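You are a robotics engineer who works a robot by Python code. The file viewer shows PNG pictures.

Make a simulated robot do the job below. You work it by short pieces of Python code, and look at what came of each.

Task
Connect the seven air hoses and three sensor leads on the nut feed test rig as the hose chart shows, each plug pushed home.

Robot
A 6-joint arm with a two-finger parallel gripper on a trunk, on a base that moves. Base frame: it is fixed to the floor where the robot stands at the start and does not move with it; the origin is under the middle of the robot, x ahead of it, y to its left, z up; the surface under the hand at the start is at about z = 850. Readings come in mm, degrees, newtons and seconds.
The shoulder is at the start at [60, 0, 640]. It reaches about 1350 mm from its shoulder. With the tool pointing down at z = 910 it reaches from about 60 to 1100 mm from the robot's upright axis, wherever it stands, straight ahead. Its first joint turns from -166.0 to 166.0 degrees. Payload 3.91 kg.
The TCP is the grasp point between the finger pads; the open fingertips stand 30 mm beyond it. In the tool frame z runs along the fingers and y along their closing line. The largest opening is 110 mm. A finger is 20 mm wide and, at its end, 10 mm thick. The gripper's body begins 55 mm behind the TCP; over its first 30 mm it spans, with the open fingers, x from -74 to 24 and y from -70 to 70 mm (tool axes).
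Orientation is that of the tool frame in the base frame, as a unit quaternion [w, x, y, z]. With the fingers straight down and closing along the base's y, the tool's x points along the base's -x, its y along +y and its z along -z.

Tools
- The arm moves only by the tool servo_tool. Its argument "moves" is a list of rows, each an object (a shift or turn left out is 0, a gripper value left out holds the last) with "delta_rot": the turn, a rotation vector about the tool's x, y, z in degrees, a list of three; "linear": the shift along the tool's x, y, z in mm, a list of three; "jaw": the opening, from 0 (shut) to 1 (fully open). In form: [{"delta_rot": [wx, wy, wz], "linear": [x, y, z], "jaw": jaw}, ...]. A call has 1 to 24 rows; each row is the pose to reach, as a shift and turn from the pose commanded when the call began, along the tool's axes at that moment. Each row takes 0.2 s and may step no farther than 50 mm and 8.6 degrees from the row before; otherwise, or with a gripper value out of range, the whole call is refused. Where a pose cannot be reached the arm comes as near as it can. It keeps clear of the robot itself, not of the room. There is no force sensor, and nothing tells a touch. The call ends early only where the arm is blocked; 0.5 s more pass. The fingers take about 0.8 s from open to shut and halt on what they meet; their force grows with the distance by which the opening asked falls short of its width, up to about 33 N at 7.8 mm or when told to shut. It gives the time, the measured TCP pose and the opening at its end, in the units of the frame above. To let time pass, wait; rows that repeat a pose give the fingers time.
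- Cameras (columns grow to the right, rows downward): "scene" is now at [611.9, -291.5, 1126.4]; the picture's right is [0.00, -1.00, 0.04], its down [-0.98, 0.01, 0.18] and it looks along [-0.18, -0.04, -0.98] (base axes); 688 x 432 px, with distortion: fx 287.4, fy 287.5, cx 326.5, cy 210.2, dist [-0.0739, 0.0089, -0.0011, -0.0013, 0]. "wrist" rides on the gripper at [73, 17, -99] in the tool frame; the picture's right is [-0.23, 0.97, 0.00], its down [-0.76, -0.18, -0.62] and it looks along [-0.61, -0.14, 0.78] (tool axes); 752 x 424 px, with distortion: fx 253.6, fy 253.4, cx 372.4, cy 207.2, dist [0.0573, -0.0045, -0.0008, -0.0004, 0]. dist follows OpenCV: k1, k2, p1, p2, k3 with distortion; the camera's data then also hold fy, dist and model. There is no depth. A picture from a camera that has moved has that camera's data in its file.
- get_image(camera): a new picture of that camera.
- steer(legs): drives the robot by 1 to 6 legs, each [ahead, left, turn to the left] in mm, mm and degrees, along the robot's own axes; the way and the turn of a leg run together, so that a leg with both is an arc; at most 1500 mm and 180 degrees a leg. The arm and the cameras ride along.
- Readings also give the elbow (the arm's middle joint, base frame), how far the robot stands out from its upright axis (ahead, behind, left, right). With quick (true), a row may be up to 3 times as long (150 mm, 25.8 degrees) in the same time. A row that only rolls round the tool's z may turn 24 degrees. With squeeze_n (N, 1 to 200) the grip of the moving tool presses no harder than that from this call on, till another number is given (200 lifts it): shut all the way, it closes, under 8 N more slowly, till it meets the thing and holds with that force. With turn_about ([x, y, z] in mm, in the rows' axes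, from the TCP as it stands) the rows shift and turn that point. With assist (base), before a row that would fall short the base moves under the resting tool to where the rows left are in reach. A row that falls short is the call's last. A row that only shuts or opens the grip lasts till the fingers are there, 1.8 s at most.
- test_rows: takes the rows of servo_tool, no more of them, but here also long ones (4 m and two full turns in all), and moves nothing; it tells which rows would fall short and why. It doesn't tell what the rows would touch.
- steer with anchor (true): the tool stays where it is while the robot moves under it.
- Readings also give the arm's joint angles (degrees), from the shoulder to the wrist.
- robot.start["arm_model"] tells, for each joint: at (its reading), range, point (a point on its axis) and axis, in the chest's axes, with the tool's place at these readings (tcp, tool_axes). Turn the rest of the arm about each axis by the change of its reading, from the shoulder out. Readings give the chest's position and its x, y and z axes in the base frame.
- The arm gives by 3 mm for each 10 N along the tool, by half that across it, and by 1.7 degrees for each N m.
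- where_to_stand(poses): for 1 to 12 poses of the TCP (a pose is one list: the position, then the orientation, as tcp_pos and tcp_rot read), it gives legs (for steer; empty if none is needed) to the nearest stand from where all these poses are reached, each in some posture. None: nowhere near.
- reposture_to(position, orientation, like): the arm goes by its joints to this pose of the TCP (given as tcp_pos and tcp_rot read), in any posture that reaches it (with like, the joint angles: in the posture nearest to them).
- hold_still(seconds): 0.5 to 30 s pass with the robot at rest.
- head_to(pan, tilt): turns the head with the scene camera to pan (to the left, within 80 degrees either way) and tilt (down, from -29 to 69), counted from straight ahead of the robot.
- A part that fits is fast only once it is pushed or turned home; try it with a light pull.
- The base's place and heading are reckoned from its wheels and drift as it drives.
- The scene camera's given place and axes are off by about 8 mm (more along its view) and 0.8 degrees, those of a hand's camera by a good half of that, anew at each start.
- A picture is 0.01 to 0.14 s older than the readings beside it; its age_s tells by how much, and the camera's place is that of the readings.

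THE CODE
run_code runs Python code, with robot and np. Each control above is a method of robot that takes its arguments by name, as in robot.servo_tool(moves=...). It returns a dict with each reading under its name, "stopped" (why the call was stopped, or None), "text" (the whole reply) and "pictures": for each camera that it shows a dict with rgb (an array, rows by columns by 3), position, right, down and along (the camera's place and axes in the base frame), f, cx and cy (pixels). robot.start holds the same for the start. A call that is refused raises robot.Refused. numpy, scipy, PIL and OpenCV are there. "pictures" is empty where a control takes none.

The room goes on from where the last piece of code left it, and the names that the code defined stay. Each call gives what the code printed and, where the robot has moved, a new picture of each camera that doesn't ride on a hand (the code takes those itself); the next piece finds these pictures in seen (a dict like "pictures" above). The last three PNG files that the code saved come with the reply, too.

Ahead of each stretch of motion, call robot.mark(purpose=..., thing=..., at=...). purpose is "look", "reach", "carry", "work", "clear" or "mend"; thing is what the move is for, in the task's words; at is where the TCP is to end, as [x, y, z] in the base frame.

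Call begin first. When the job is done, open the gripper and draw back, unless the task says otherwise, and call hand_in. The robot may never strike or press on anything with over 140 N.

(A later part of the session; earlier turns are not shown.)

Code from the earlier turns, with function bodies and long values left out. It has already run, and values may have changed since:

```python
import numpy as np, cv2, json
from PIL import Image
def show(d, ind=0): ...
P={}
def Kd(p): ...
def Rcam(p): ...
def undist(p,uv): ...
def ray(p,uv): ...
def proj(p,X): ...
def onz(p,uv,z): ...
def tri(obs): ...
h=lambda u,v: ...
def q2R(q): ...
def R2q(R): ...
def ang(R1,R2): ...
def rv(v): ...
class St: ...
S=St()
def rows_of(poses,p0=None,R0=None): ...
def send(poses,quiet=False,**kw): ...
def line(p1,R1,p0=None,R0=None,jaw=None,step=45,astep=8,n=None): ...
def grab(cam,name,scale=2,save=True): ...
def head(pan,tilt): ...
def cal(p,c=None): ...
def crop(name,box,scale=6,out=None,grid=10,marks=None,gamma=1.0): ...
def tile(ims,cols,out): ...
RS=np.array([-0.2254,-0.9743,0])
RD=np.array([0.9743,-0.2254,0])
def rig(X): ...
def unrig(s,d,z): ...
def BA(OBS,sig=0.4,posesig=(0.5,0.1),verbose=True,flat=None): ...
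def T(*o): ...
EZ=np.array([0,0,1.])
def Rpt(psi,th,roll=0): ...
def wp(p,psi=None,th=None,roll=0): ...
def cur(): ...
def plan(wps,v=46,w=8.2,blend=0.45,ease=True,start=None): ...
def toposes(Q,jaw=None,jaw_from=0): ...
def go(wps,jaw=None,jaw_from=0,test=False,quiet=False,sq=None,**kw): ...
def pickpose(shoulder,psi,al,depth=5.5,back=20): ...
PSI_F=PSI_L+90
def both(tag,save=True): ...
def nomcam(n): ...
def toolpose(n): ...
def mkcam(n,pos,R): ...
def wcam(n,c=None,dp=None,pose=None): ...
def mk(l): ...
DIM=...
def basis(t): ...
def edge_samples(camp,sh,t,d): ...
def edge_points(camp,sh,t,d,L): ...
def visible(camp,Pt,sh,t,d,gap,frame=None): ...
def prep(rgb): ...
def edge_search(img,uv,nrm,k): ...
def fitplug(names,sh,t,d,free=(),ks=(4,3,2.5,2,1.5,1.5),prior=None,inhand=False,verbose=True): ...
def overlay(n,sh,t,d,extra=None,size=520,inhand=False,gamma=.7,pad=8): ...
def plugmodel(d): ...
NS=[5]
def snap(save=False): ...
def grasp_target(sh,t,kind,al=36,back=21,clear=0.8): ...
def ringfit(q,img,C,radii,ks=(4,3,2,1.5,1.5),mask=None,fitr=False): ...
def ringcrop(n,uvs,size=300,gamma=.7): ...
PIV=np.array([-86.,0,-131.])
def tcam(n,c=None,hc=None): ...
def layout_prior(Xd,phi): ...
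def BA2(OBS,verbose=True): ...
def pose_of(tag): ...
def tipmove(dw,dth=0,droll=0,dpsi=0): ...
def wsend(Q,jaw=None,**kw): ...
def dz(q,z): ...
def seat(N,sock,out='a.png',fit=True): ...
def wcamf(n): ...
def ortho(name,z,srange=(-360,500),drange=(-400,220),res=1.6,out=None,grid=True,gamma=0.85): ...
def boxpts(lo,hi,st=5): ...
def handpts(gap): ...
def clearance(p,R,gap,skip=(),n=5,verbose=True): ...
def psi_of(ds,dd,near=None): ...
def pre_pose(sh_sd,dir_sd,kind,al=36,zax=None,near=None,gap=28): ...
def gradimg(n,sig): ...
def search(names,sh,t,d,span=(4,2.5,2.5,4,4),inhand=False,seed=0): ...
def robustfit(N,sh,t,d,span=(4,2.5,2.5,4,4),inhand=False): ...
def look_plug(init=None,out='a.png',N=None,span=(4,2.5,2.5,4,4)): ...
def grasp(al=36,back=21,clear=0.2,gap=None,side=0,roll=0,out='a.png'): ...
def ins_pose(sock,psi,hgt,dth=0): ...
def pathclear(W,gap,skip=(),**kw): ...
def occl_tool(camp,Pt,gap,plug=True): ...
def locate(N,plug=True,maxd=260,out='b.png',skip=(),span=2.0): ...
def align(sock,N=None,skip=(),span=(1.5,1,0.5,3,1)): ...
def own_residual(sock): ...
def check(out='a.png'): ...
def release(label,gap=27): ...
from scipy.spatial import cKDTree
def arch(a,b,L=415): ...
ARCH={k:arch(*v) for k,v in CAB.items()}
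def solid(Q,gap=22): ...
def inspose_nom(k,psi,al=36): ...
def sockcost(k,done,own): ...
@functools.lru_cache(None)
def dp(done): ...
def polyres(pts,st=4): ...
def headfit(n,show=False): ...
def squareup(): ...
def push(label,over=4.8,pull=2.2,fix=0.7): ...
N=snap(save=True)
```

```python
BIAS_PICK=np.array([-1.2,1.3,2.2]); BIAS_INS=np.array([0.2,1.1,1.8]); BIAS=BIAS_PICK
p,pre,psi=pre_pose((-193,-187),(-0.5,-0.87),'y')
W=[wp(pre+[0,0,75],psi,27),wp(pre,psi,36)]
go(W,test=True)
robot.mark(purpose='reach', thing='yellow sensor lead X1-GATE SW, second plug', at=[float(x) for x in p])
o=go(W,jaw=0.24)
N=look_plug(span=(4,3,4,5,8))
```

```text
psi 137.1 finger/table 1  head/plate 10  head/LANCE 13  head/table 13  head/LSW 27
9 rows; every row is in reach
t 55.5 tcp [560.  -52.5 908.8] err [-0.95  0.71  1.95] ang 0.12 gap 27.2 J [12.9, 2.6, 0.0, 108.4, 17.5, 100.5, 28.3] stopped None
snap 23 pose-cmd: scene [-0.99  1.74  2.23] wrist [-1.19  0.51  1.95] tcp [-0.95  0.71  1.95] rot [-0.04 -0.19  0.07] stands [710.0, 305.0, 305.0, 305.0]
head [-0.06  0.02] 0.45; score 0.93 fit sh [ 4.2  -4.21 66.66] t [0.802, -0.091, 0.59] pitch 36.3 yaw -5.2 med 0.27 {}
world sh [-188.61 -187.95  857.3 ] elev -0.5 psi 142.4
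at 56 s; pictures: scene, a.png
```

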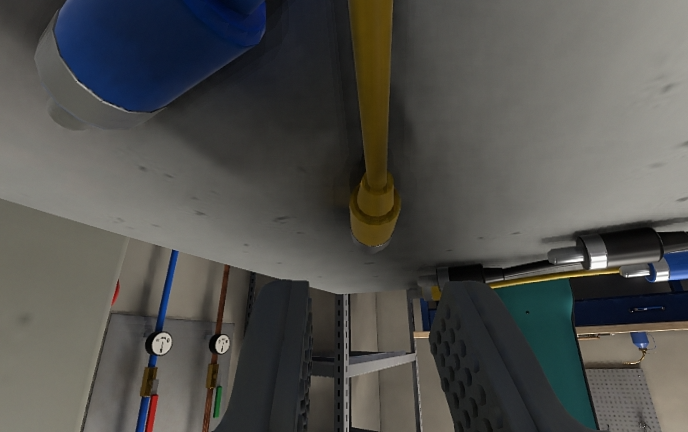

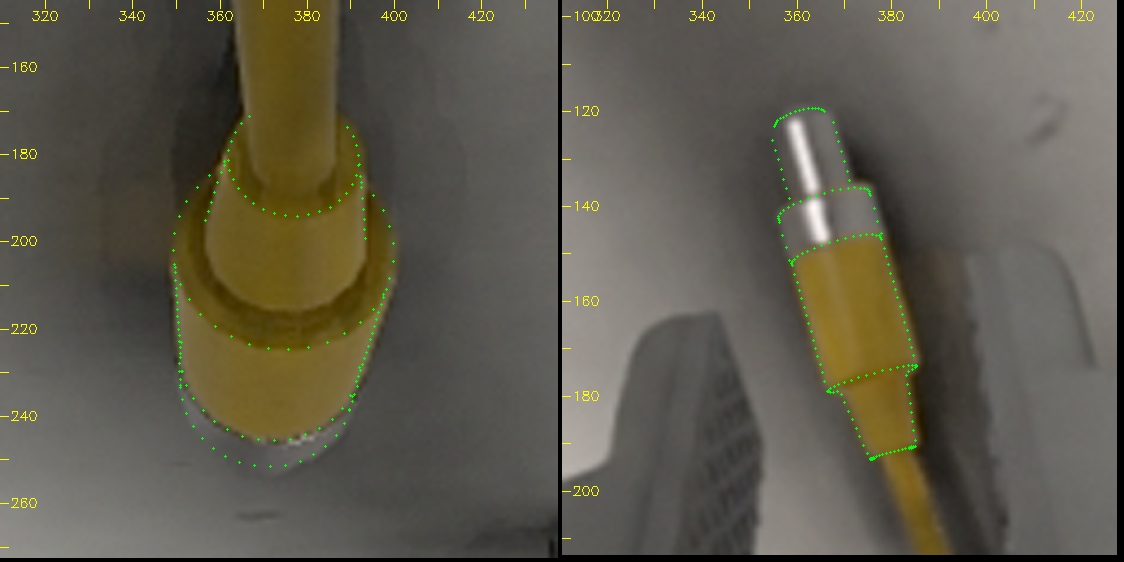

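```python
def gripok():
    d_=np.cross(S.t,S.sh-[-10,0,30])[1]; b_=(S.sh-[-10,0,30])@S.t; g=S.last['finger_gap']; pit=np.degrees(np.arctan2(S.t[2],S.t[0]))
    return d_>3.5 and 19<b_<23.5 and abs(g-(2*DIM[S.kind]['rb']-1))<1.5 and 33<pit<46
grasp(out='b.png')
if gripok():
    squareup(); BIAS=BIAS_INS
    ph,th=ins_pose('GSW',PSI_F-4,12); clearance(dz(ph,-24),Rpt(PSI_F-4,th),12)
    W=[wp(S.p+[0,0,80]+20*RD,S.psi+2,26),wp(unrig(-175,-40,1010),152,-20),wp(ph+[0,0,38]-35*RD,PSI_F-4,th+3),wp(ph,PSI_F-4,th)]
    pathclear(W,12); t_=go(W,test=True)
    robot.mark(purpose='carry', thing='yellow sensor lead, second plug to GATE SW', at=[float(x) for x in ph])
    o=go(W)
    align('GSW')
```

```text
t 57.2 tcp [549.9 -44.9 880.9] err [-1.18  1.07  1.58] ang 0.17 gap 12.1 J [11.5, 2.9, 0.0, 111.1, 15.3, 98.8, 24.0] stopped None
snap 24 pose-cmd: scene [-1.12  1.9   2.72] wrist [-1.46  1.81  2.18] tcp [-1.18  1.07  1.58] rot [ 0.06 -0.01 -0.08] stands [708.0, 305.0, 305.0, 305.0]
head [-0.08 -0.08] 0.38; score 0.90 fit sh [11.98 -0.03 39.36] t [0.787, -0.006, 0.616] pitch 38.1 yaw -0.3 med 0.15 {}
depth 6.2 back 23.1
finger/GSW 7  finger/GATE 13  finger/sign 17  cam/LSW 23  cam/LANCE 27
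0:head/LSW 18 | 1:head/LSW 52 | 2:head/LSW 74 | 3:cam/wall 91 | 4:finger/LSW 84 | 5:finger/LSW 77 | 6:finger/LSW 75 | 7:finger/LSW 73 | 8:wrist/wall 69 | 9:wrist/wall 67 | 10:wrist/wall 69 | 11:finger/sign 47 | 12:finger/sign 24
13 rows; every row is in reach
t 60.4 tcp [802.9 -88.5 962.2] err [-1.96  2.41  3.41] ang 0.25 gap 12.1 J [4.0, 1.0, 0.0, 108.8, -29.7, 21.4, 35.9] stopped None
snap 25 pose-cmd: scene [-1.33  2.81  1.97] wrist [0.06 3.49 3.74] tcp [-1.96  2.41  3.41] rot [-0.23 -0.13  0.09] stands [836.0, 305.0, 305.0, 305.0]
head [ 0.18 -0.08] 0.37; score 0.98 fit sh [11.85  0.29 38.98] t [0.788, -0.001, 0.615] pitch 38.0 yaw -0.1 med 0.34 {}
locate [ 1.68  0.26 -1.15 -0.15  0.   -0.09] sd [0.37 0.34 0.27] s:GIN(-0.8,0.2) s:GOUT(-0.3,1.2) w:GIN(0.2,-0.2) w:GSW(-0.3,0.9) w:GOUT(-0.8,0.2)
tip-socket (s,d,z) [-2.12 -0.12 12.52] axis lean (s,d) [0.42 0.13] real-cmd [0.6  3.17 1.89]
at 60 s; pictures: scene, b.png, a.png
```

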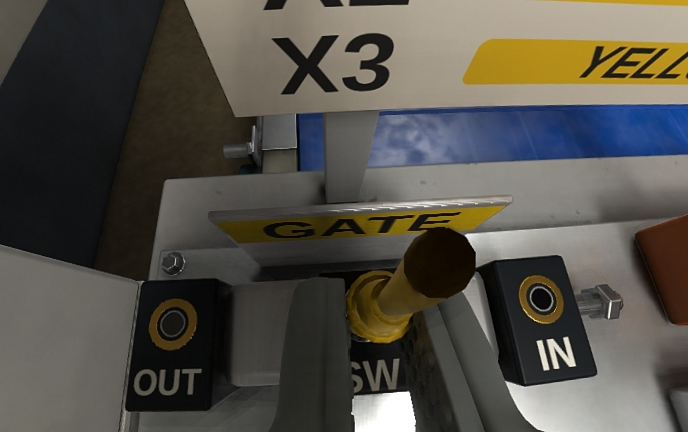

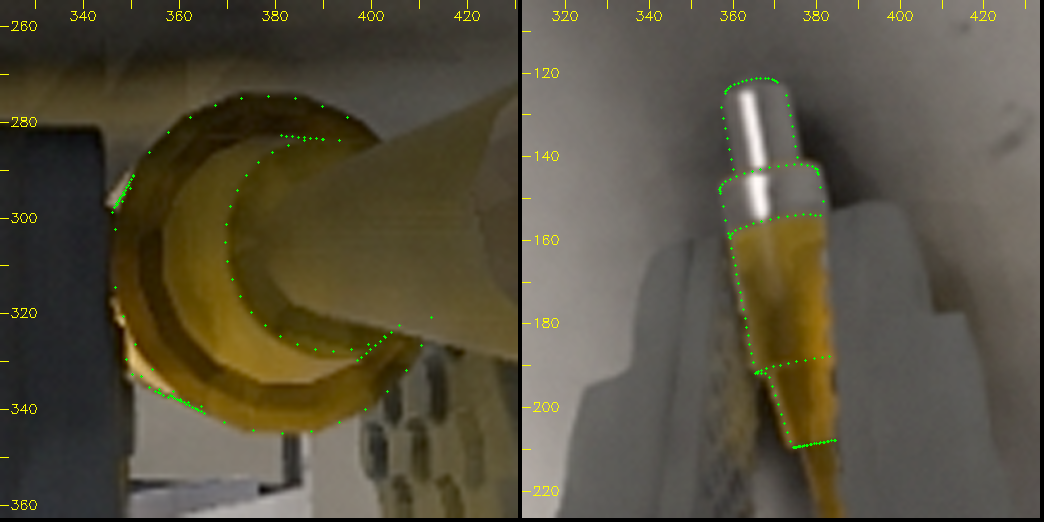

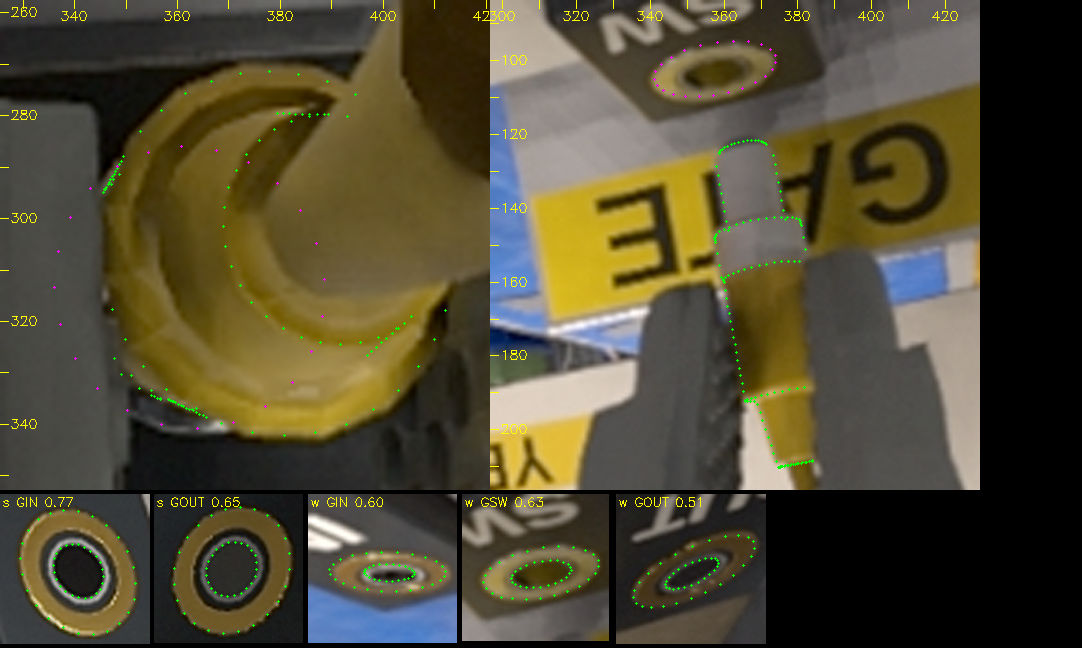

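```python
print(push(('yellow','GATE SW')))
```

```text
entry: z lag 0.0; push: z lag 4.9 of 4.8; pull: z lag -2.0 of -2.2
snap 26 pose-cmd: scene [-0.9   2.41 -0.26] wrist [-1.35  2.36  1.27] tcp [-1.41  2.85  0.7 ] rot [ 0.    0.17 -0.05] stands [837.0, 305.0, 305.0, 305.0]
head [ 0.1  -0.12] 0.44; fit sh [12.21  0.43 38.92] t [0.798, 0.001, 0.602] pitch 37.0 yaw 0.0 med 0.37 {}
locate [ 2.07 -0.16 -0.91  0.02 -0.02 -0.06] sd [0.25 0.28 0.22] s:GIN(0.0,0.1) s:GOUT(-0.3,0.4) w:GIN(0.3,0.1) w:GOUT(-0.5,-0.0)
shoulder-face [ 0.53  0.02 -0.15] slip in hand 0.2
True
at 64 s; pictures: scene, a.png
```

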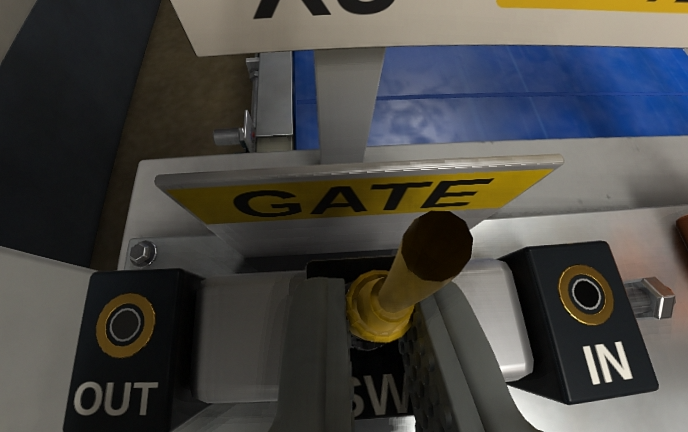

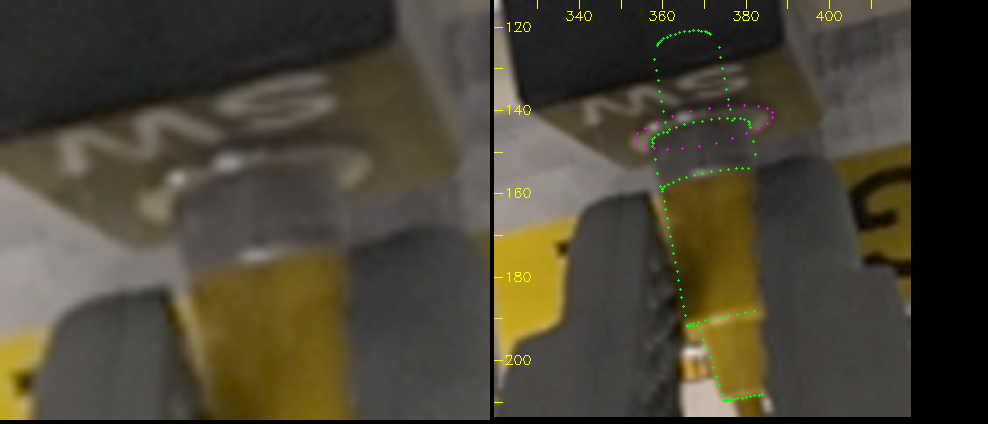

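```python
release(('yellow','GATE SW'))
robot.mark(purpose='reach', thing='blue hose 2A-GATE IN, first plug', at=[float(x) for x in unrig(268,-102,881)])
o=go([wp(S.p-120*S.R[:,2]),wp(unrig(-120,-75,1050),175,-42)],jaw=0.18,jaw_from=3)
N=snap(); headfit(N[0])
def drawarch(n,keys,scale=1.6):
    im=cv2.resize(P[n]['rgb'],None,fx=scale,fy=scale,interpolation=cv2.INTER_CUBIC); q=wcamf(n)
    for k in keys:
        A=ARCH[k][::3]; A=A[(A-q['position'])@q['along']>0.45*np.linalg.norm(A-q['position'],axis=1)]
        if len(A):
            for u,v in proj(q,A): cv2.circle(im,(int(scale*u),int(scale*v)),1,(255,0,255),-1)
    return im
Image.fromarray(drawarch(N[1],['x1','x3'])[:520]).save('a.png')
```

```text
t 66.3 tcp [ 619.2 -115.6 1050.9] err [-1.38  3.08  0.9 ] ang 0.33 gap 20.2 J [14.0, -15.7, 0.0, 112.5, 9.5, 41.8, -13.7] stopped None
snap 27 pose-cmd: scene [-1.73  2.98  0.53] wrist [0.36 2.42 1.18] tcp [-1.38  3.08  0.9 ] rot [ 0.27 -0.23 -0.03] stands [657.0, 305.0, 305.0, 305.0]
head [ 0.02 -0.04] 0.53;
at 66 s; pictures: scene, a.png
```

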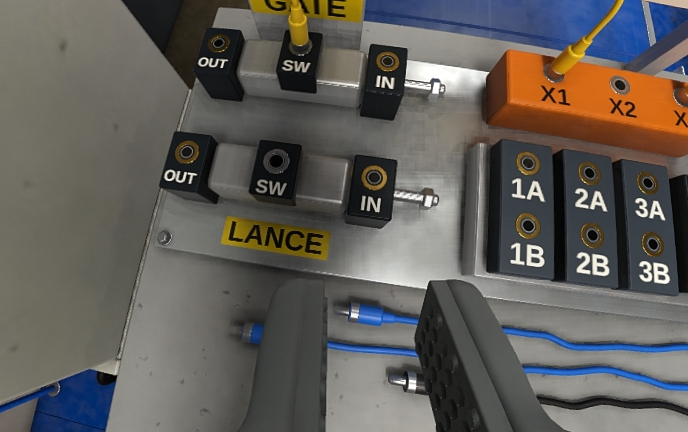

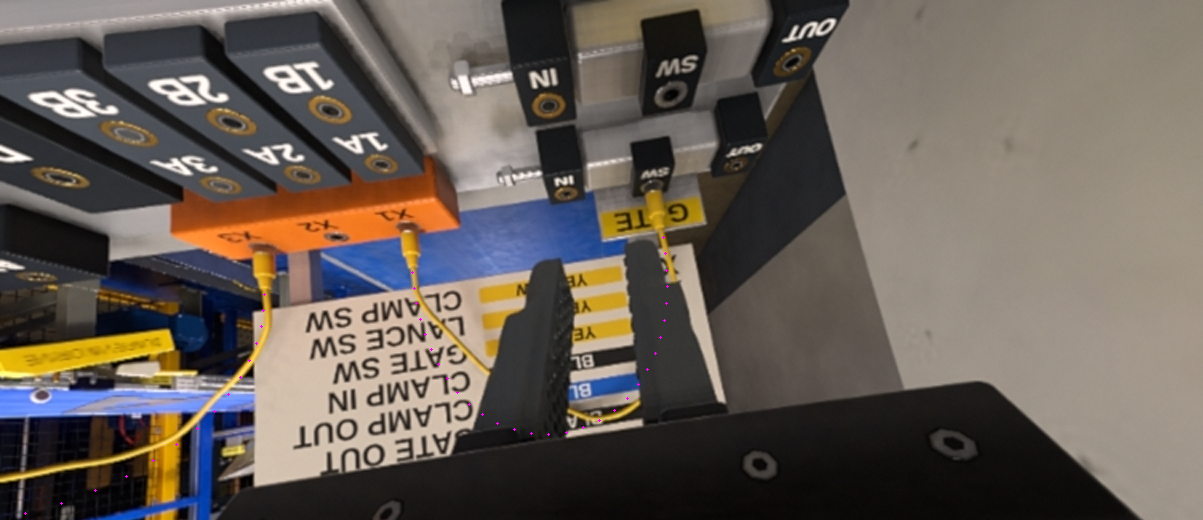

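```python
BIAS=BIAS_PICK
p,pre,psi=pre_pose((296,-102),(1,0),'a',gap=20)
W=[wp(unrig(120,-130,1040),222,0),wp(pre+[0,0,55]-25*RS,psi-4,31),wp(pre,psi,36)]
pathclear(W,20); go(W,test=True)
robot.mark(purpose='reach', thing='blue hose 2A-GATE IN, first plug', at=[float(x) for x in p])
o=go(W)
N=look_plug()
```

```text
psi 257.0 finger/table 1  head/plate 7  head/table 13  head/mbase 17  finger/plate 21
0:finger/LANCE 137 | 1:finger/valves 133 | 2:finger/valves 129 | 3:finger/valves 130 | 4:finger/valves 131 | 5:finger/valves 131 | 6:finger/valves 129 | 7:finger/valves 126 | 8:finger/valves 121 | 9:finger/Pblk 115 | 10:finger/Pblk 105 | 11:finger/Pblk 91 | 12:finger/Pblk 79 | 13:head/Pblk 60 | 14:head/Pblk 29 | 15:head/Pblk 26
16 rows; every row is in reach
t 69.9 tcp [ 510.8 -474.4  908.3] err [-0.7   2.45  1.45] ang 0.46 gap 20.2 J [37.0, 2.0, 0.0, 109.1, -38.4, 59.0, -96.4] stopped None
snap 28 pose-cmd: scene [-1.5   1.32  1.61] wrist [-2.35  0.97 -0.02] tcp [-0.7   2.45  1.45] rot [ 0.44 -0.06 -0.1 ] stands [606.0, 305.0, 305.0, 504.0]
head [-0.12  0.38] 0.48; score 1.07 fit sh [ 6.06 -0.18 66.33] t [0.807, -0.017, 0.59] pitch 36.1 yaw -0.9 med 0.29 {}
world sh [ 295.85 -102.32  857.42] elev -0.6 psi 257.8
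at 70 s; pictures: scene, a.png
```

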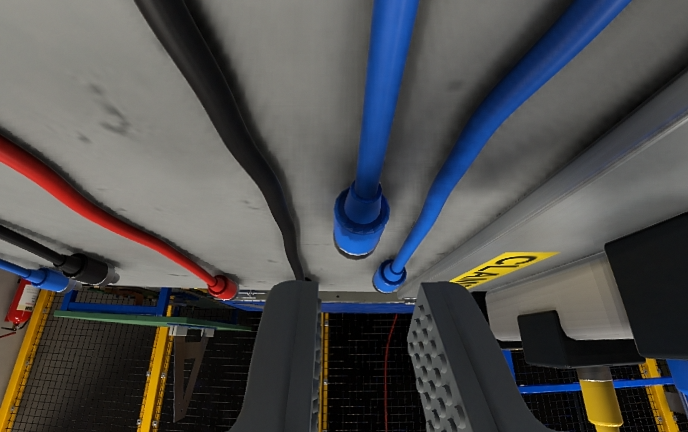

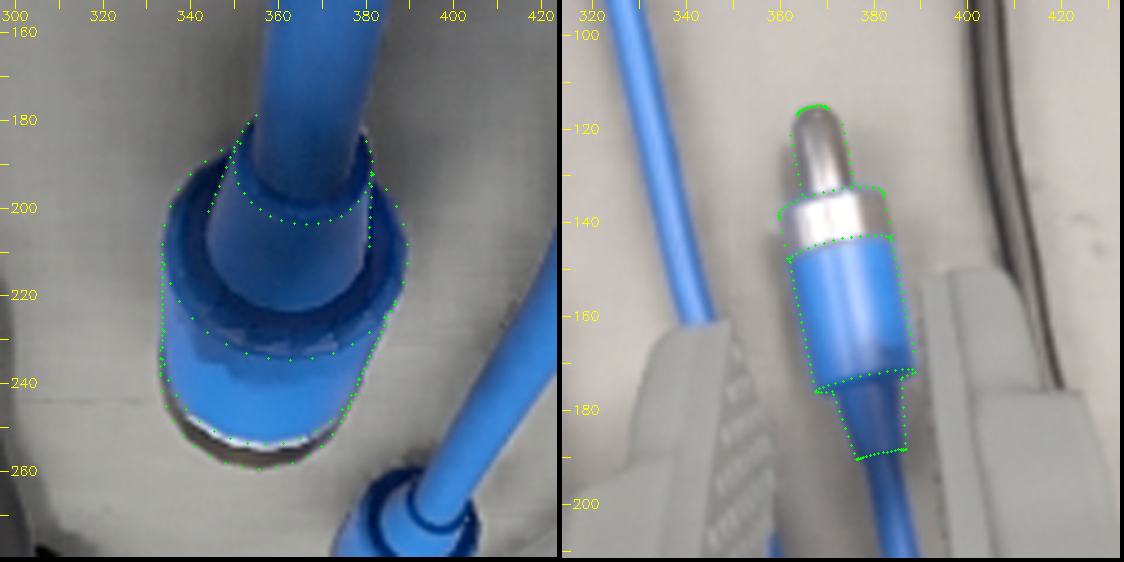

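```python
grasp(side=0.7,out='b.png')
if gripok():
    squareup(); BIAS=BIAS_INS
    ph,th=ins_pose('2A',PSI_F,12); clearance(dz(ph,-24),Rpt(PSI_F,th),14)
    W=[wp(S.p+[0,0,85]-20*RS-10*RD,S.psi-3,30),wp(unrig(130,-110,1060),205,-12),wp(ph+[0,0,50]-30*RD,PSI_F+3,th+4),wp(ph,PSI_F,th)]
    pathclear(W,14); t_=go(W,test=True)
    robot.mark(purpose='carry', thing='blue hose, first plug to 2A', at=[float(x) for x in ph])
    o=go(W)
    align('2A')
```

```text
t 71.6 tcp [ 507.5 -487.9  883.2] err [0.01 1.74 3.37] ang 0.19 gap 13.2 J [38.1, 3.0, 0.0, 110.7, -39.8, 55.5, -95.8] stopped None
snap 29 pose-cmd: scene [-0.58  1.04  3.86] wrist [-1.09  3.32  2.84] tcp [0.01 1.74 3.37] rot [-0.   -0.16  0.02] stands [600.0, 305.0, 305.0, 516.0]
head [-0.14  0.54] 0.55; score 0.91 fit sh [ 9.29  0.27 38.65] t [0.812, 0.008, 0.583] pitch 35.7 yaw 0.5 med 0.26 {}
depth 4.2 back 20.7
finger/valves 5  finger/mbase 36  body/valves 43  finger/plate 45  cam/table 50
0:finger/table 27 | 1:head/Pblk 52 | 2:head/Pblk 78 | 3:finger/Pblk 91 | 4:finger/Pblk 97 | 5:finger/Pblk 105 | 6:finger/Pblk 114 | 7:finger/Pblk 121 | 8:finger/Pblk 126 | 9:finger/valves 127 | 10:finger/valves 124 | 11:finger/valves 117 | 12:finger/valves 107 | 13:finger/valves 97 | 14:finger/valves 88 | 15:finger/valves 76 | 16:finger/valves 48 | 17:finger/valves 29
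18 rows; every row is in reach
t 76.3 tcp [ 677.9 -306.6  953.1] err [-0.87 -0.2   3.09] ang 0.25 gap 13.2 J [30.6, -4.3, 0.0, 116.0, 43.9, 20.9, -52.5] stopped None
snap 30 pose-cmd: scene [-0.97  1.23  2.39] wrist [-0.66  0.91  5.09] tcp [-0.87 -0.2   3.09] rot [-0.01  0.09  0.23] stands [711.0, 305.0, 305.0, 354.0]
head [ 0.16 -0.06] 0.42; score 0.93 fit sh [ 9.45  0.5  38.02] t [0.823, 0.014, 0.567] pitch 34.6 yaw 0.8 med 0.23 {}
locate [ 0.14  0.   -1.6   0.   -0.29 -0.07] sd [0.19 0.19 0.14] s:1A(-0.2,0.1) s:3A(-0.1,-0.1) s:P(0.1,0.3) s:GIN(-0.1,0.8) w:1A(-0.7,0.2) w:2A(0.1,0.1) w:3A(0.4,-0.2) w:1B(-0.9,0.4) w:2B(0.3,0.3) w:3B(1.1,-0.6) w:P(-0.3,0.2) w:X2(0.0,-0.6)
tip-socket (s,d,z) [-0.13 -1.47 12.44] axis lean (s,d) [-0.84 -0.93] real-cmd [-0.69  0.65  1.92]
at 77 s; pictures: scene, b.png, a.png
```

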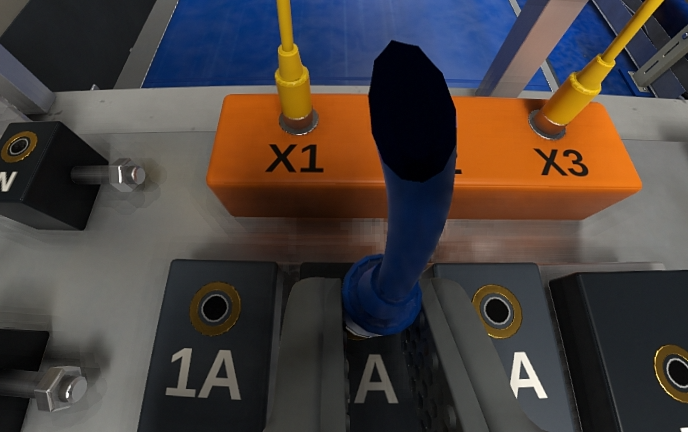

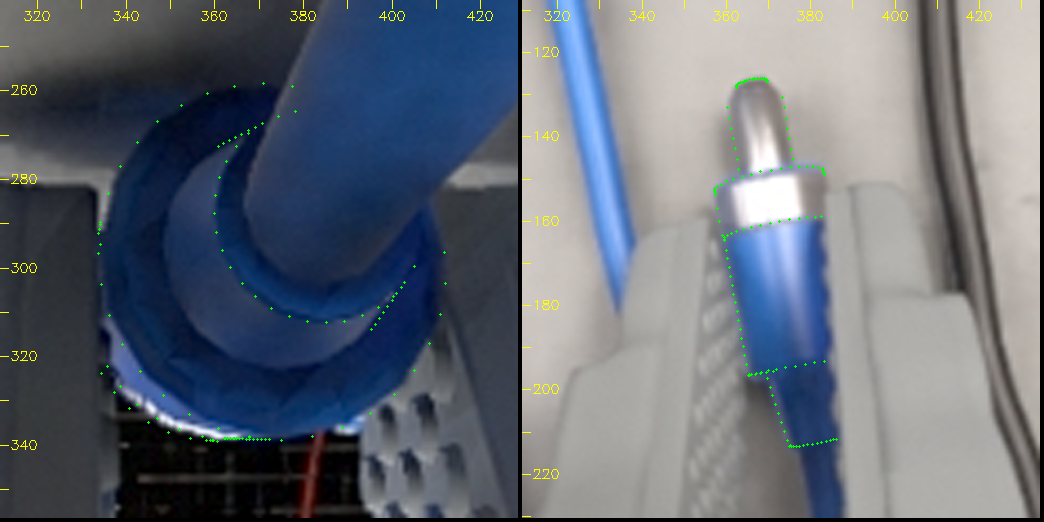

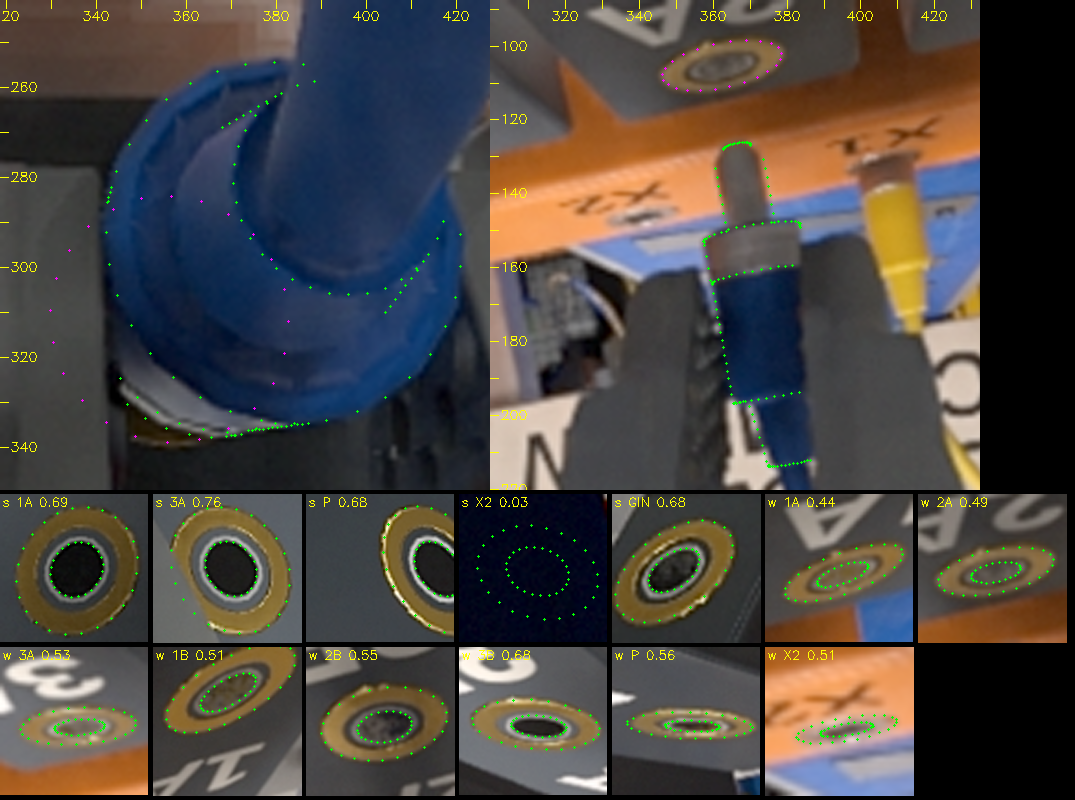

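```python
print(push(('blue','2A')))
```

```text
entry: z lag 1.7; push: z lag 4.0 of 4.8; pull: z lag -2.7 of -2.2
snap 31 pose-cmd: scene [-0.69  1.7  -0.58] wrist [-1.17  1.89  1.85] tcp [-1.35  0.61 -0.24] rot [ 0.15 -0.25  0.26] stands [712.0, 305.0, 305.0, 353.0]
head [ 0.18 -0.02] 0.45; fit sh [ 9.52  0.26 37.29] t [0.84, 0.007, 0.543] pitch 32.9 yaw 0.4 med 0.25 {}
locate [ 0.7  -0.14 -1.36 -0.08 -0.04  0.01] sd [0.26 0.23 0.18] s:1A(-0.0,1.0) s:3A(-0.0,0.8) w:1A(-0.1,-0.1) w:1B(-2.6,0.8) w:2B(0.7,0.0) w:3B(1.1,-0.3)
shoulder-face [-0.39 -0.35 -0.28] slip in hand -0.4
True
at 79 s; pictures: scene, a.png
```

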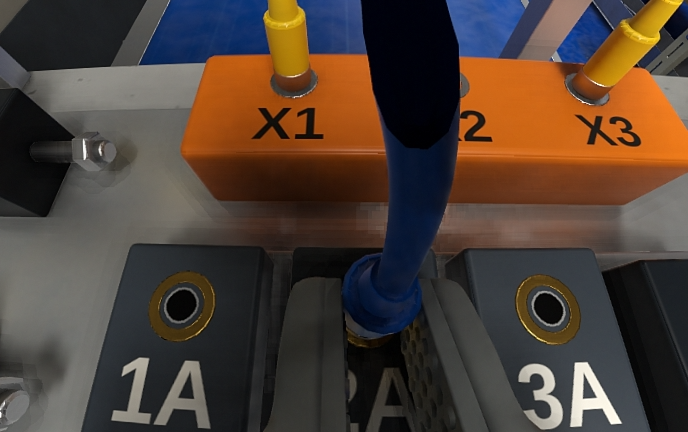

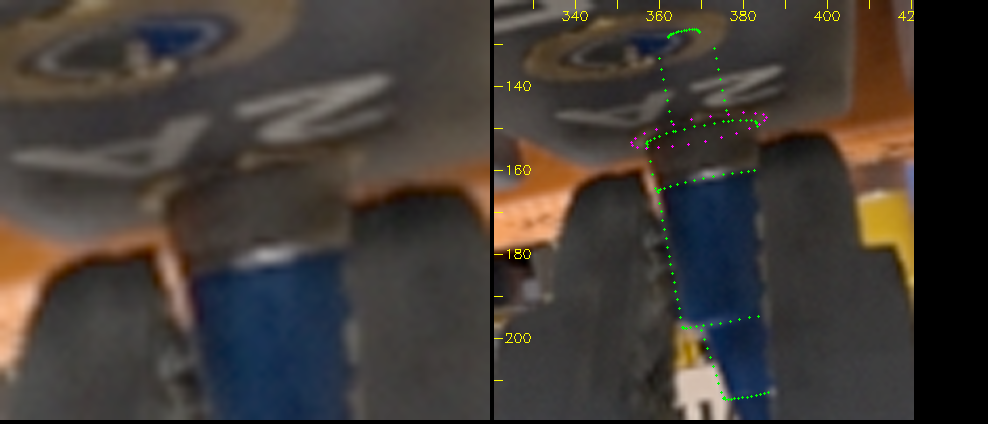

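```python
release(('blue','2A'),gap=28)
robot.mark(purpose='reach', thing='blue hose 2A-GATE IN, second plug', at=[float(x) for x in unrig(-190,-120,881)])
o=go([wp(S.p-110*S.R[:,2]+12*RS),wp(unrig(40,-140,1095),160,-40),wp(unrig(-110,-210,1090),135,-26)])
N=snap(save=True); headfit(N[0]); locate(N,plug=False,maxd=400);
ortho(N[0],858,(-300,-20),(-260,-20),3.5,out='a.png');
```

```text
t 83.3 tcp [ 486.1  -96.  1091.2] err [-0.69  1.99  1.2 ] ang 0.37 gap 28.5 J [5.2, -22.2, 0.0, 109.5, -17.1, 73.0, 41.9] stopped None
snap 32 pose-cmd: scene [-0.42  2.04  1.64] wrist [-0.47  1.2   2.69] tcp [-0.69  1.99  1.2 ] rot [-0.2   0.11  0.01] stands [552.0, 305.0, 305.0, 305.0]
head [ 0.12 -0.18] 0.57; locate [ 0.76  0.49 -0.49  0.05 -0.01  0.06] sd [0.99 0.85 0.93] s:LSW(-0.3,0.4) s:LOUT(-0.0,0.1) w:LSW(-0.7,0.5)
at 83 s; pictures: scene, s32.png, w32.png, a.png
```

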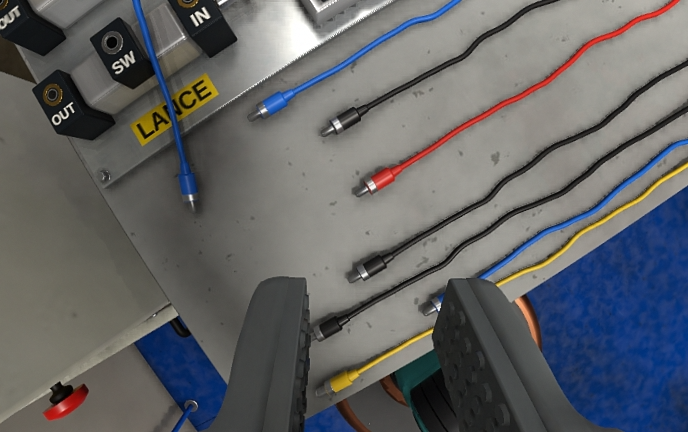

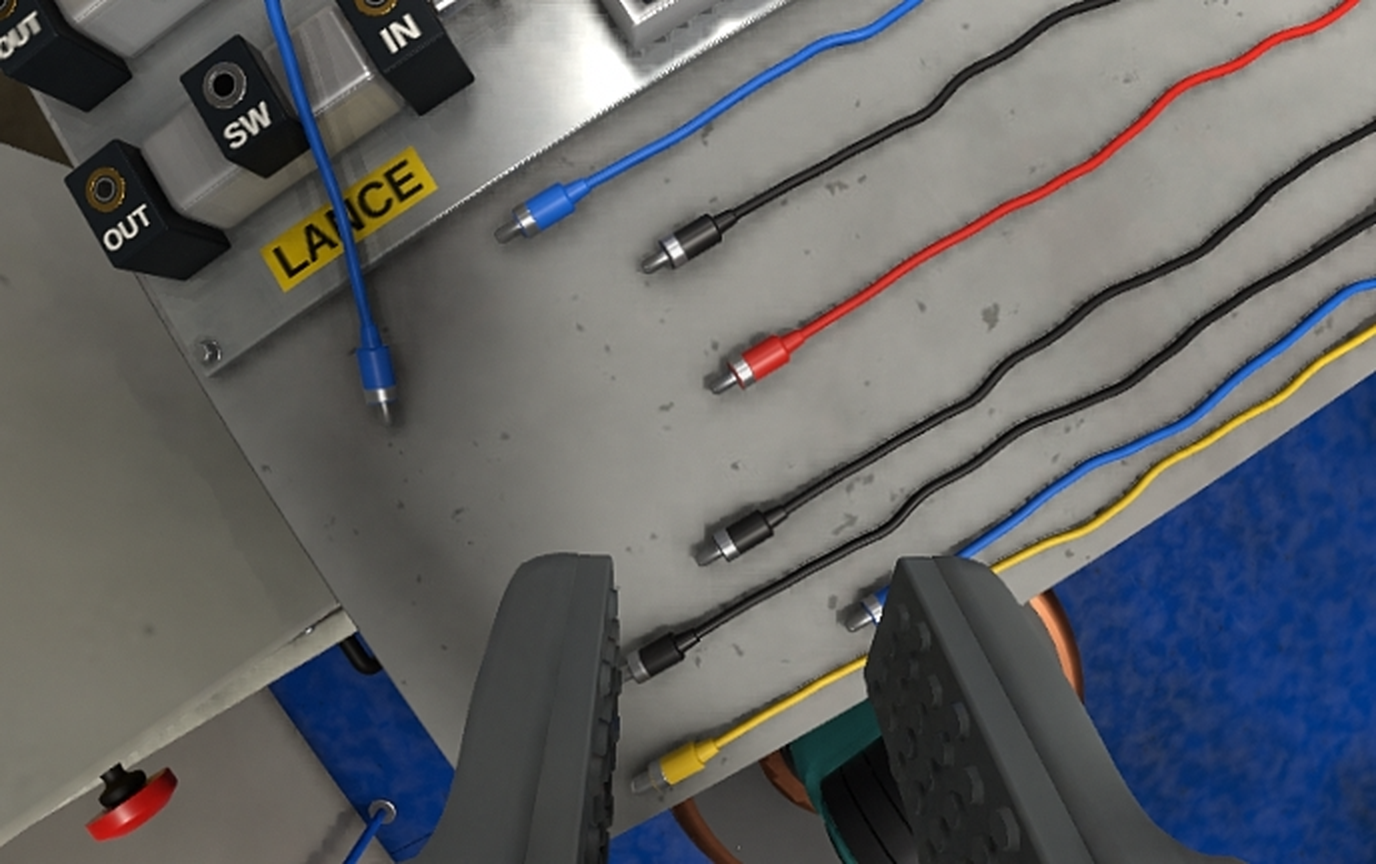

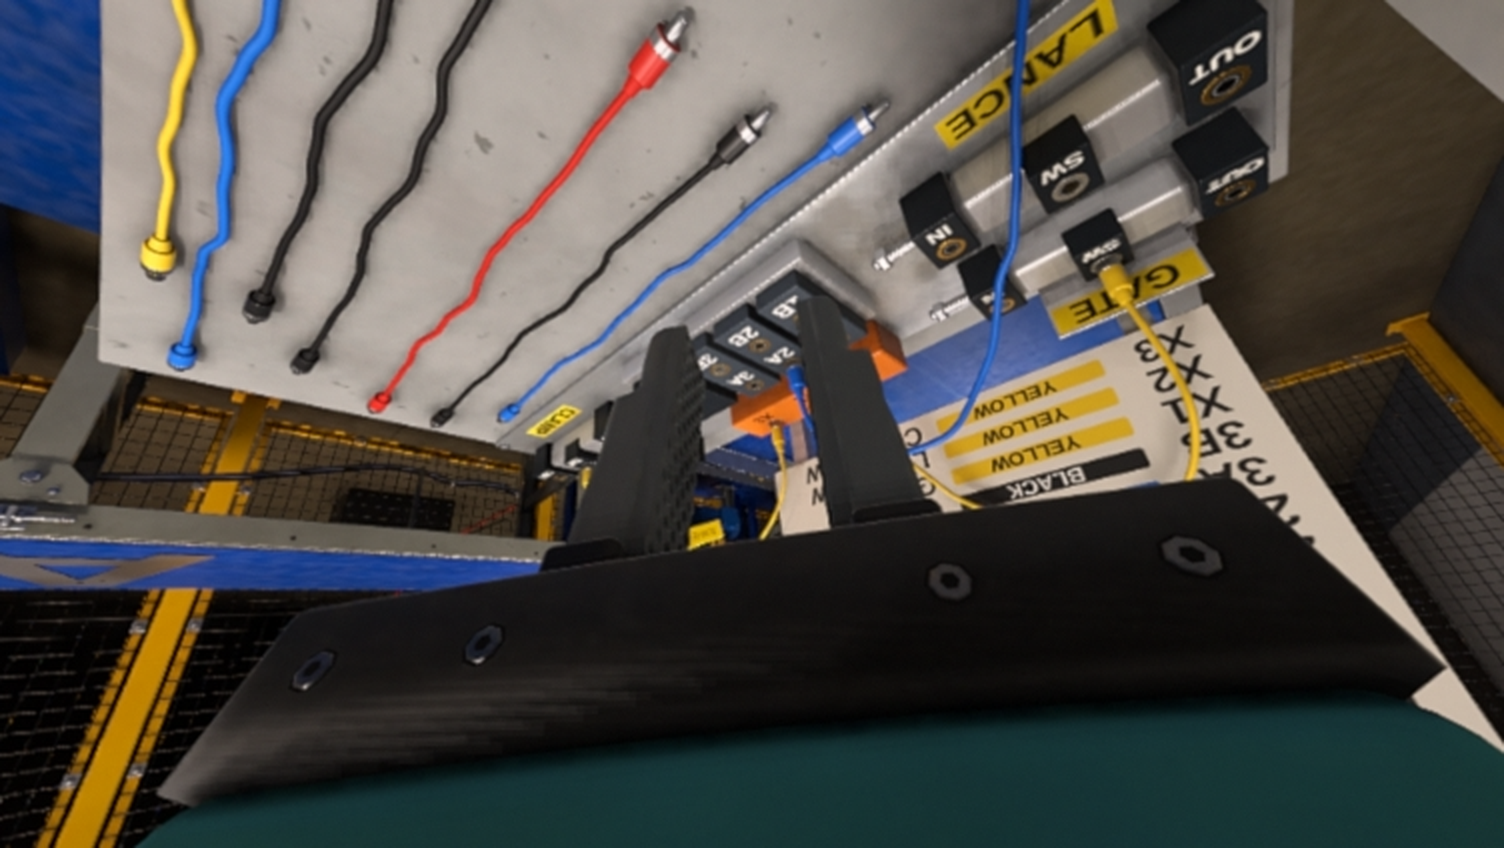

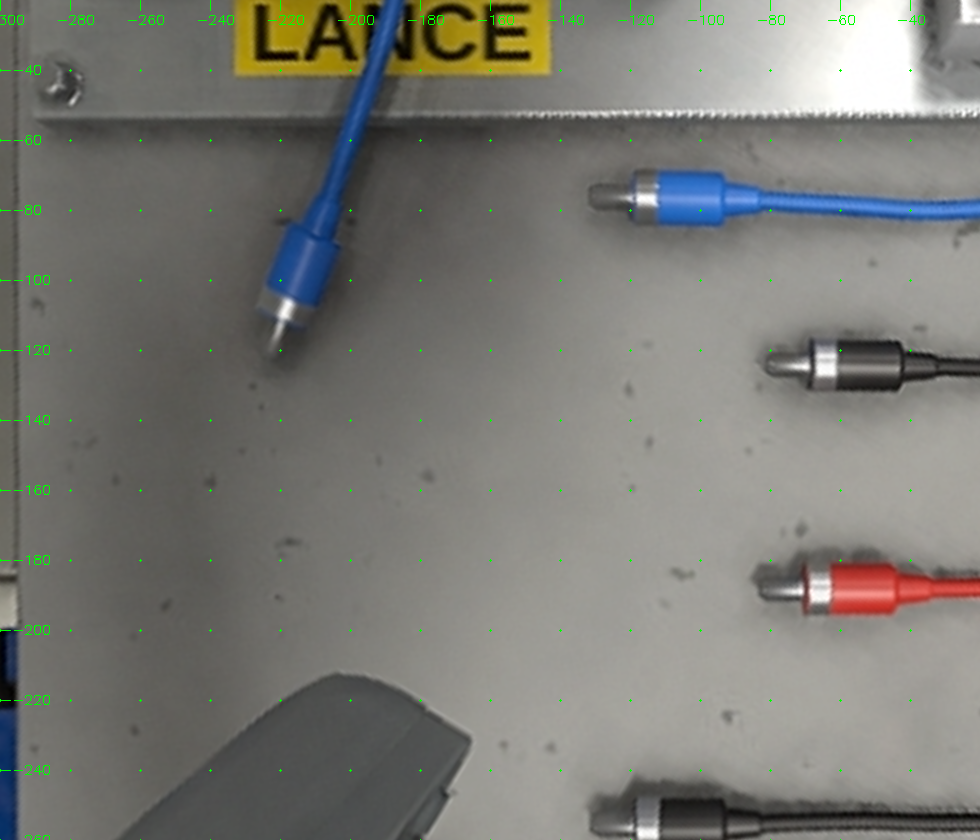

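```python
def curve3d(n1,pts1,n2,pts2):
    q1,q2=wcamf(n1),wcamf(n2); C2=polyres([h(*p_) for p_ in pts2],0.5); out=[]
    for p_ in pts1:
        o_,v_=ray(q1,h(*p_)); Q=o_+np.outer(np.arange(40,450,0.5),v_); Q=Q[(Q-q2['position'])@q2['along']>20]; d_,_=cKDTree(C2).query(proj(q2,Q)); i=d_.argmin(); out.append((*rig(Q[i]),d_[i]))
    return np.array(out)
print(curve3d('s32',[(273,5),(285,50),(302,100),(322,160),(340,210),(352,255)],'w32',[(1022,0),(1018,100),(1016,180),(1012,250),(1003,300),(992,360),(975,410),(950,437),(915,452)]))
t0,R0=pose_of('32')
for el in (0,-12,-24):
    tw=np.cos(np.radians(el))*(-0.34*RS-0.94*RD)+np.sin(np.radians(el))*EZ
    sh,t,_=robustfit(['s32'],R0.T@(unrig(-218.5,-111,858)-t0),R0.T@tw,DIM['a'],(3,2,2,5,5)); print('   ',rig(t0+R0@sh),np.degrees(np.arcsin((R0@t)[2])))
tile([overlay('s32',sh,t,DIM['a'],size=500),crop('s32',(160,150,220,220),7,gamma=.7)],2,'a.png')
for al in (8,12,16,20):
    p,R=pickpose(unrig(-218.5,-111,862),psi_of(-0.34,-0.94),al,depth=6.5); print(al,end=' '); clearance(p-BIAS,R,26)
```

```text
[[-149.7    19.48  921.5     0.06]
 [-156.05    7.65  915.36    0.02]
 [-164.33   -1.63  901.11    0.09]
 [-173.96  -18.32  888.02    0.05]
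 [-183.06  -32.75  873.95    0.06]
 [-190.19  -51.03  870.63    0.11]]
score 0.28 fit sh [ 76.5  142.66 218.51] t [0.909, -0.154, -0.388] pitch -23.1 yaw -8.8 med 0.12 {}
    [-218.36 -112.21  860.98] -2.8684688468717985
score 0.23 fit sh [ 77.48 144.57 222.04] t [0.954, -0.099, -0.283] pitch -16.5 yaw -5.7 med 0.16 {}
    [-219.61 -110.65  857.36] -9.439777635594217
score 0.26 fit sh [ 78.14 145.32 223.58] t [0.959, -0.095, -0.268] pitch -15.6 yaw -5.4 med 0.15 {}
    [-220.2  -110.19  855.69] -10.344749399494566
8 finger/table 6  head/LSW 8  head/LANCE 13  finger/plate 27  cam/wall 52
12 head/LSW 2  finger/table 6  head/LANCE 8  finger/plate 26  head/plate 48
16 head/LSW -3  head/LANCE 2  finger/table 6  finger/plate 25  head/plate 42
20 head/LSW -7  head/LANCE -4  finger/table 6  finger/plate 24  head/plate 36
at 83 s; pictures: a.png
```

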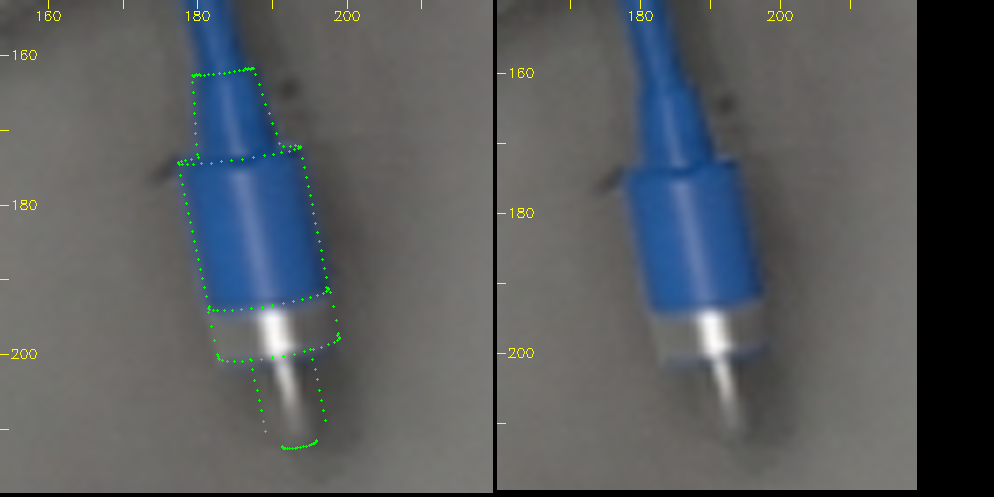

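```python
psi=psi_of(-0.34,-0.94); tw=np.cos(np.radians(10))*Rpt(psi,0)[:,0]-np.sin(np.radians(10))*EZ; shw=unrig(-219.5,-111,858)
S.exp=(shw,tw); S.kind='a'; R=Rpt(psi,24); p=shw-21*tw-[0,0,6.5]-R@np.array([-10,0,30.])-BIAS
pre=p-20*R[:,2]+[0,0,22]; clearance(pre,R,28)
W=[wp(pre+[0,0,70]-10*RD,psi,16),wp(pre,psi,24)]
pathclear(W,28); go(W,test=True)
robot.mark(purpose='reach', thing='blue hose 2A-GATE IN, second plug', at=[float(x) for x in p])
o=go(W)
N=look_plug(span=(4,3,3,8,5))
```

```text
head/LSW 24  head/LANCE 30  finger/plate 43  finger/table 45  finger/LANCE 55
0:wrist/wall 127 | 1:wrist/wall 110 | 2:cam/wall 101 | 3:cam/wall 84 | 4:cam/wall 74 | 5:cam/wall 67 | 6:head/LSW 49 | 7:head/LSW 24
8 rows; every row is in reach
t 85.3 tcp [632.5 -30.8 927.5] err [-1.99  1.24  2.41] ang 0.18 gap 28.5 J [6.7, 5.8, 0.0, 100.4, 10.4, 95.5, 25.1] stopped None
snap 33 pose-cmd: scene [-2.08  2.46  1.9 ] wrist [-2.78  1.62  1.95] tcp [-1.99  1.24  2.41] rot [-0.02  0.12  0.06] stands [767.0, 305.0, 305.0, 305.0]
head [-0.1   0.06] 0.47; score 0.86 fit sh [-1.61 -1.13 75.16] t [0.784, 0.12, 0.609] pitch 37.9 yaw 6.9 med 0.19 {}
world sh [-217.51 -111.49  857.91] elev -13.7 psi 140.1
at 85 s; pictures: scene, a.png
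```

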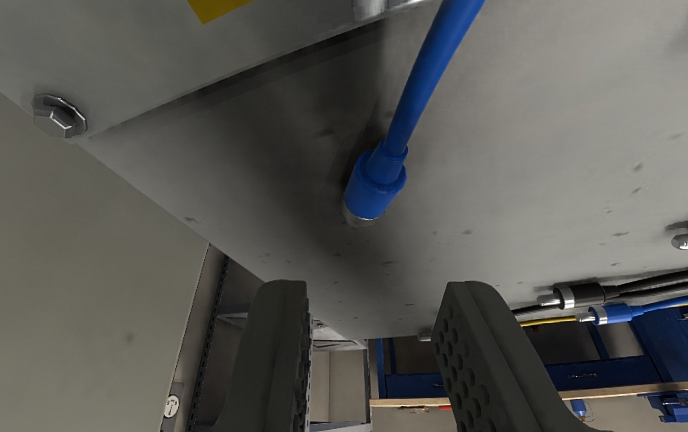

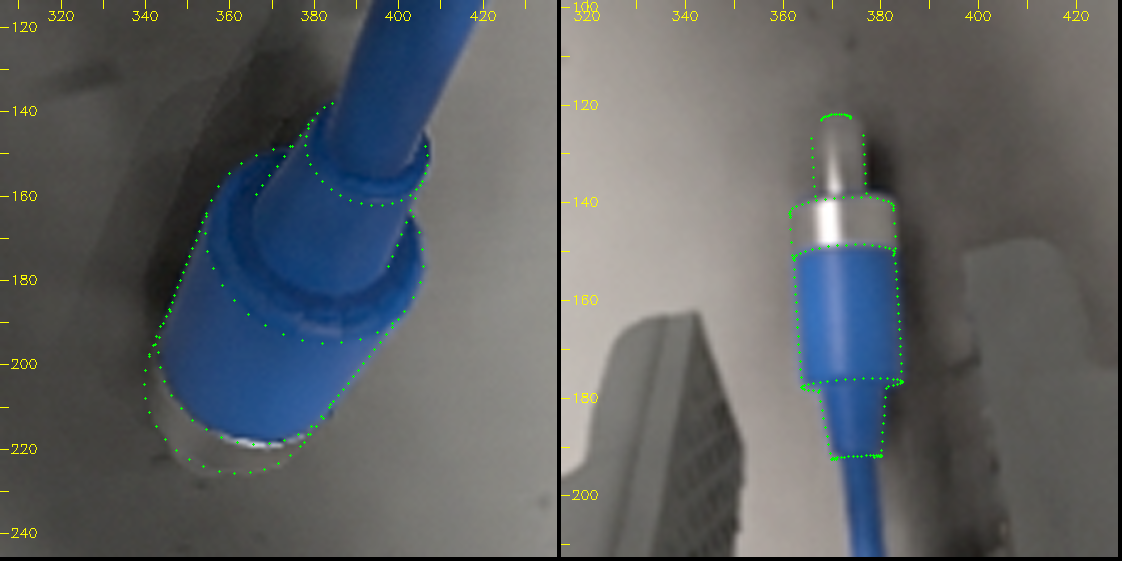

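```python
S.pan=0
_handpts0=handpts
def handpts(gap):
    H=_handpts0(gap)
    if S.pan:
        H['head']=PIV+(H['head']-PIV)@rv([-S.pan,0,0]).T
        H['bracket']=boxpts((-74,-30,-85),(-24,30,-55))
    return H
sh,t=S.fit; shw=S.p+S.R@sh; tw=S.R@t; psi=np.degrees(np.arctan2(tw[1],tw[0])); C=shw-21*tw-[0,0,6.5]
for al in (22,24):
  R=Rpt(psi,al); p=C-R@np.array([-10,0,30.])
  for pan in (0,80,-80):
    S.pan=pan; hp=p+handpts(26)['head']@R.T; print(al,pan,'head y',handpts(26)['head'][:,1].mean().round(),'arch x1 %.0f'%cKDTree(hp).query(ARCH['x1'])[0].min(),end='  '); clearance(p,R,26)
S.pan=0
```

```text
22 0 head y -0.0 arch x1 78  head/LSW -10  head/LANCE -6  finger/table 6  finger/plate 21  head/Lrod 33
22 80 head y 51.0 arch x1 43  finger/table 6  bracket/LSW 8  bracket/LANCE 14  head/LSW 20  finger/plate 21
22 -80 head y -51.0 arch x1 126  finger/table 6  bracket/LSW 8  bracket/LANCE 14  finger/plate 21  head/LANCE 25
24 0 head y -0.0 arch x1 77  head/LSW -13  head/LANCE -9  finger/table 6  finger/plate 20  head/Lrod 29
24 80 head y 51.0 arch x1 39  bracket/LSW 5  finger/table 6  bracket/LANCE 11  head/LSW 16  finger/plate 20
24 -80 head y -51.0 arch x1 123  bracket/LSW 5  finger/table 6  bracket/LANCE 11  finger/plate 20  head/LANCE 21
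at 85 s; pictures: none, as the robot has not moved
```

```python
o=head(80,30); S.pan=80
R=Rpt(psi,22); p=C-R@np.array([-10,0,30.])+[0,0,-0.6]
Q=plan([wp(p+[0,0,9]-5*R[:,2],psi,22),wp(p,psi,22)],v=15)
o=send(toposes(Q)+[(p,R,None),(p,R,0.0)]); S.psi,S.th,S.roll=Q[-1][3:]
NS[0]+=1; n='w%d'%NS[0]; grab('wrist',n,save=False); s0=S.R.T@(shw-S.p); t0=S.R.T@tw; s0[1]=0; t0[1]=0; print('expected',s0,t0)
S.sh,S.t,_=fitplug([n],s0,t0,DIM['a'],inhand=True,prior=lambda s_,t_:np.r_[(s_-s0)/1.0,(t_-t0)*30])
tile([overlay(n,S.sh,S.t,DIM['a'],size=520,pad=18,inhand=True)],1,'a.png')
```

```text
head [80.0, 30.0] stands [797.0, 305.0, 305.0, 305.0] tcp [633.0, -30.6, 927.2] None
t 88.9 tcp [626.4 -29.9 886.4] err [-0.17  1.67  1.17] ang 0.16 gap 13.4 J [7.2, 5.0, 0.0, 105.4, 11.7, 88.5, 30.6] stopped None
expected [ 9.7   0.   35.69] [0.81 0.   0.58]
fit sh [10.78  0.24 36.33] t [0.836, -0.004, 0.549] pitch 33.3 yaw -0.2 med 0.48 {}
at 89 s; pictures: scene, a.png
```

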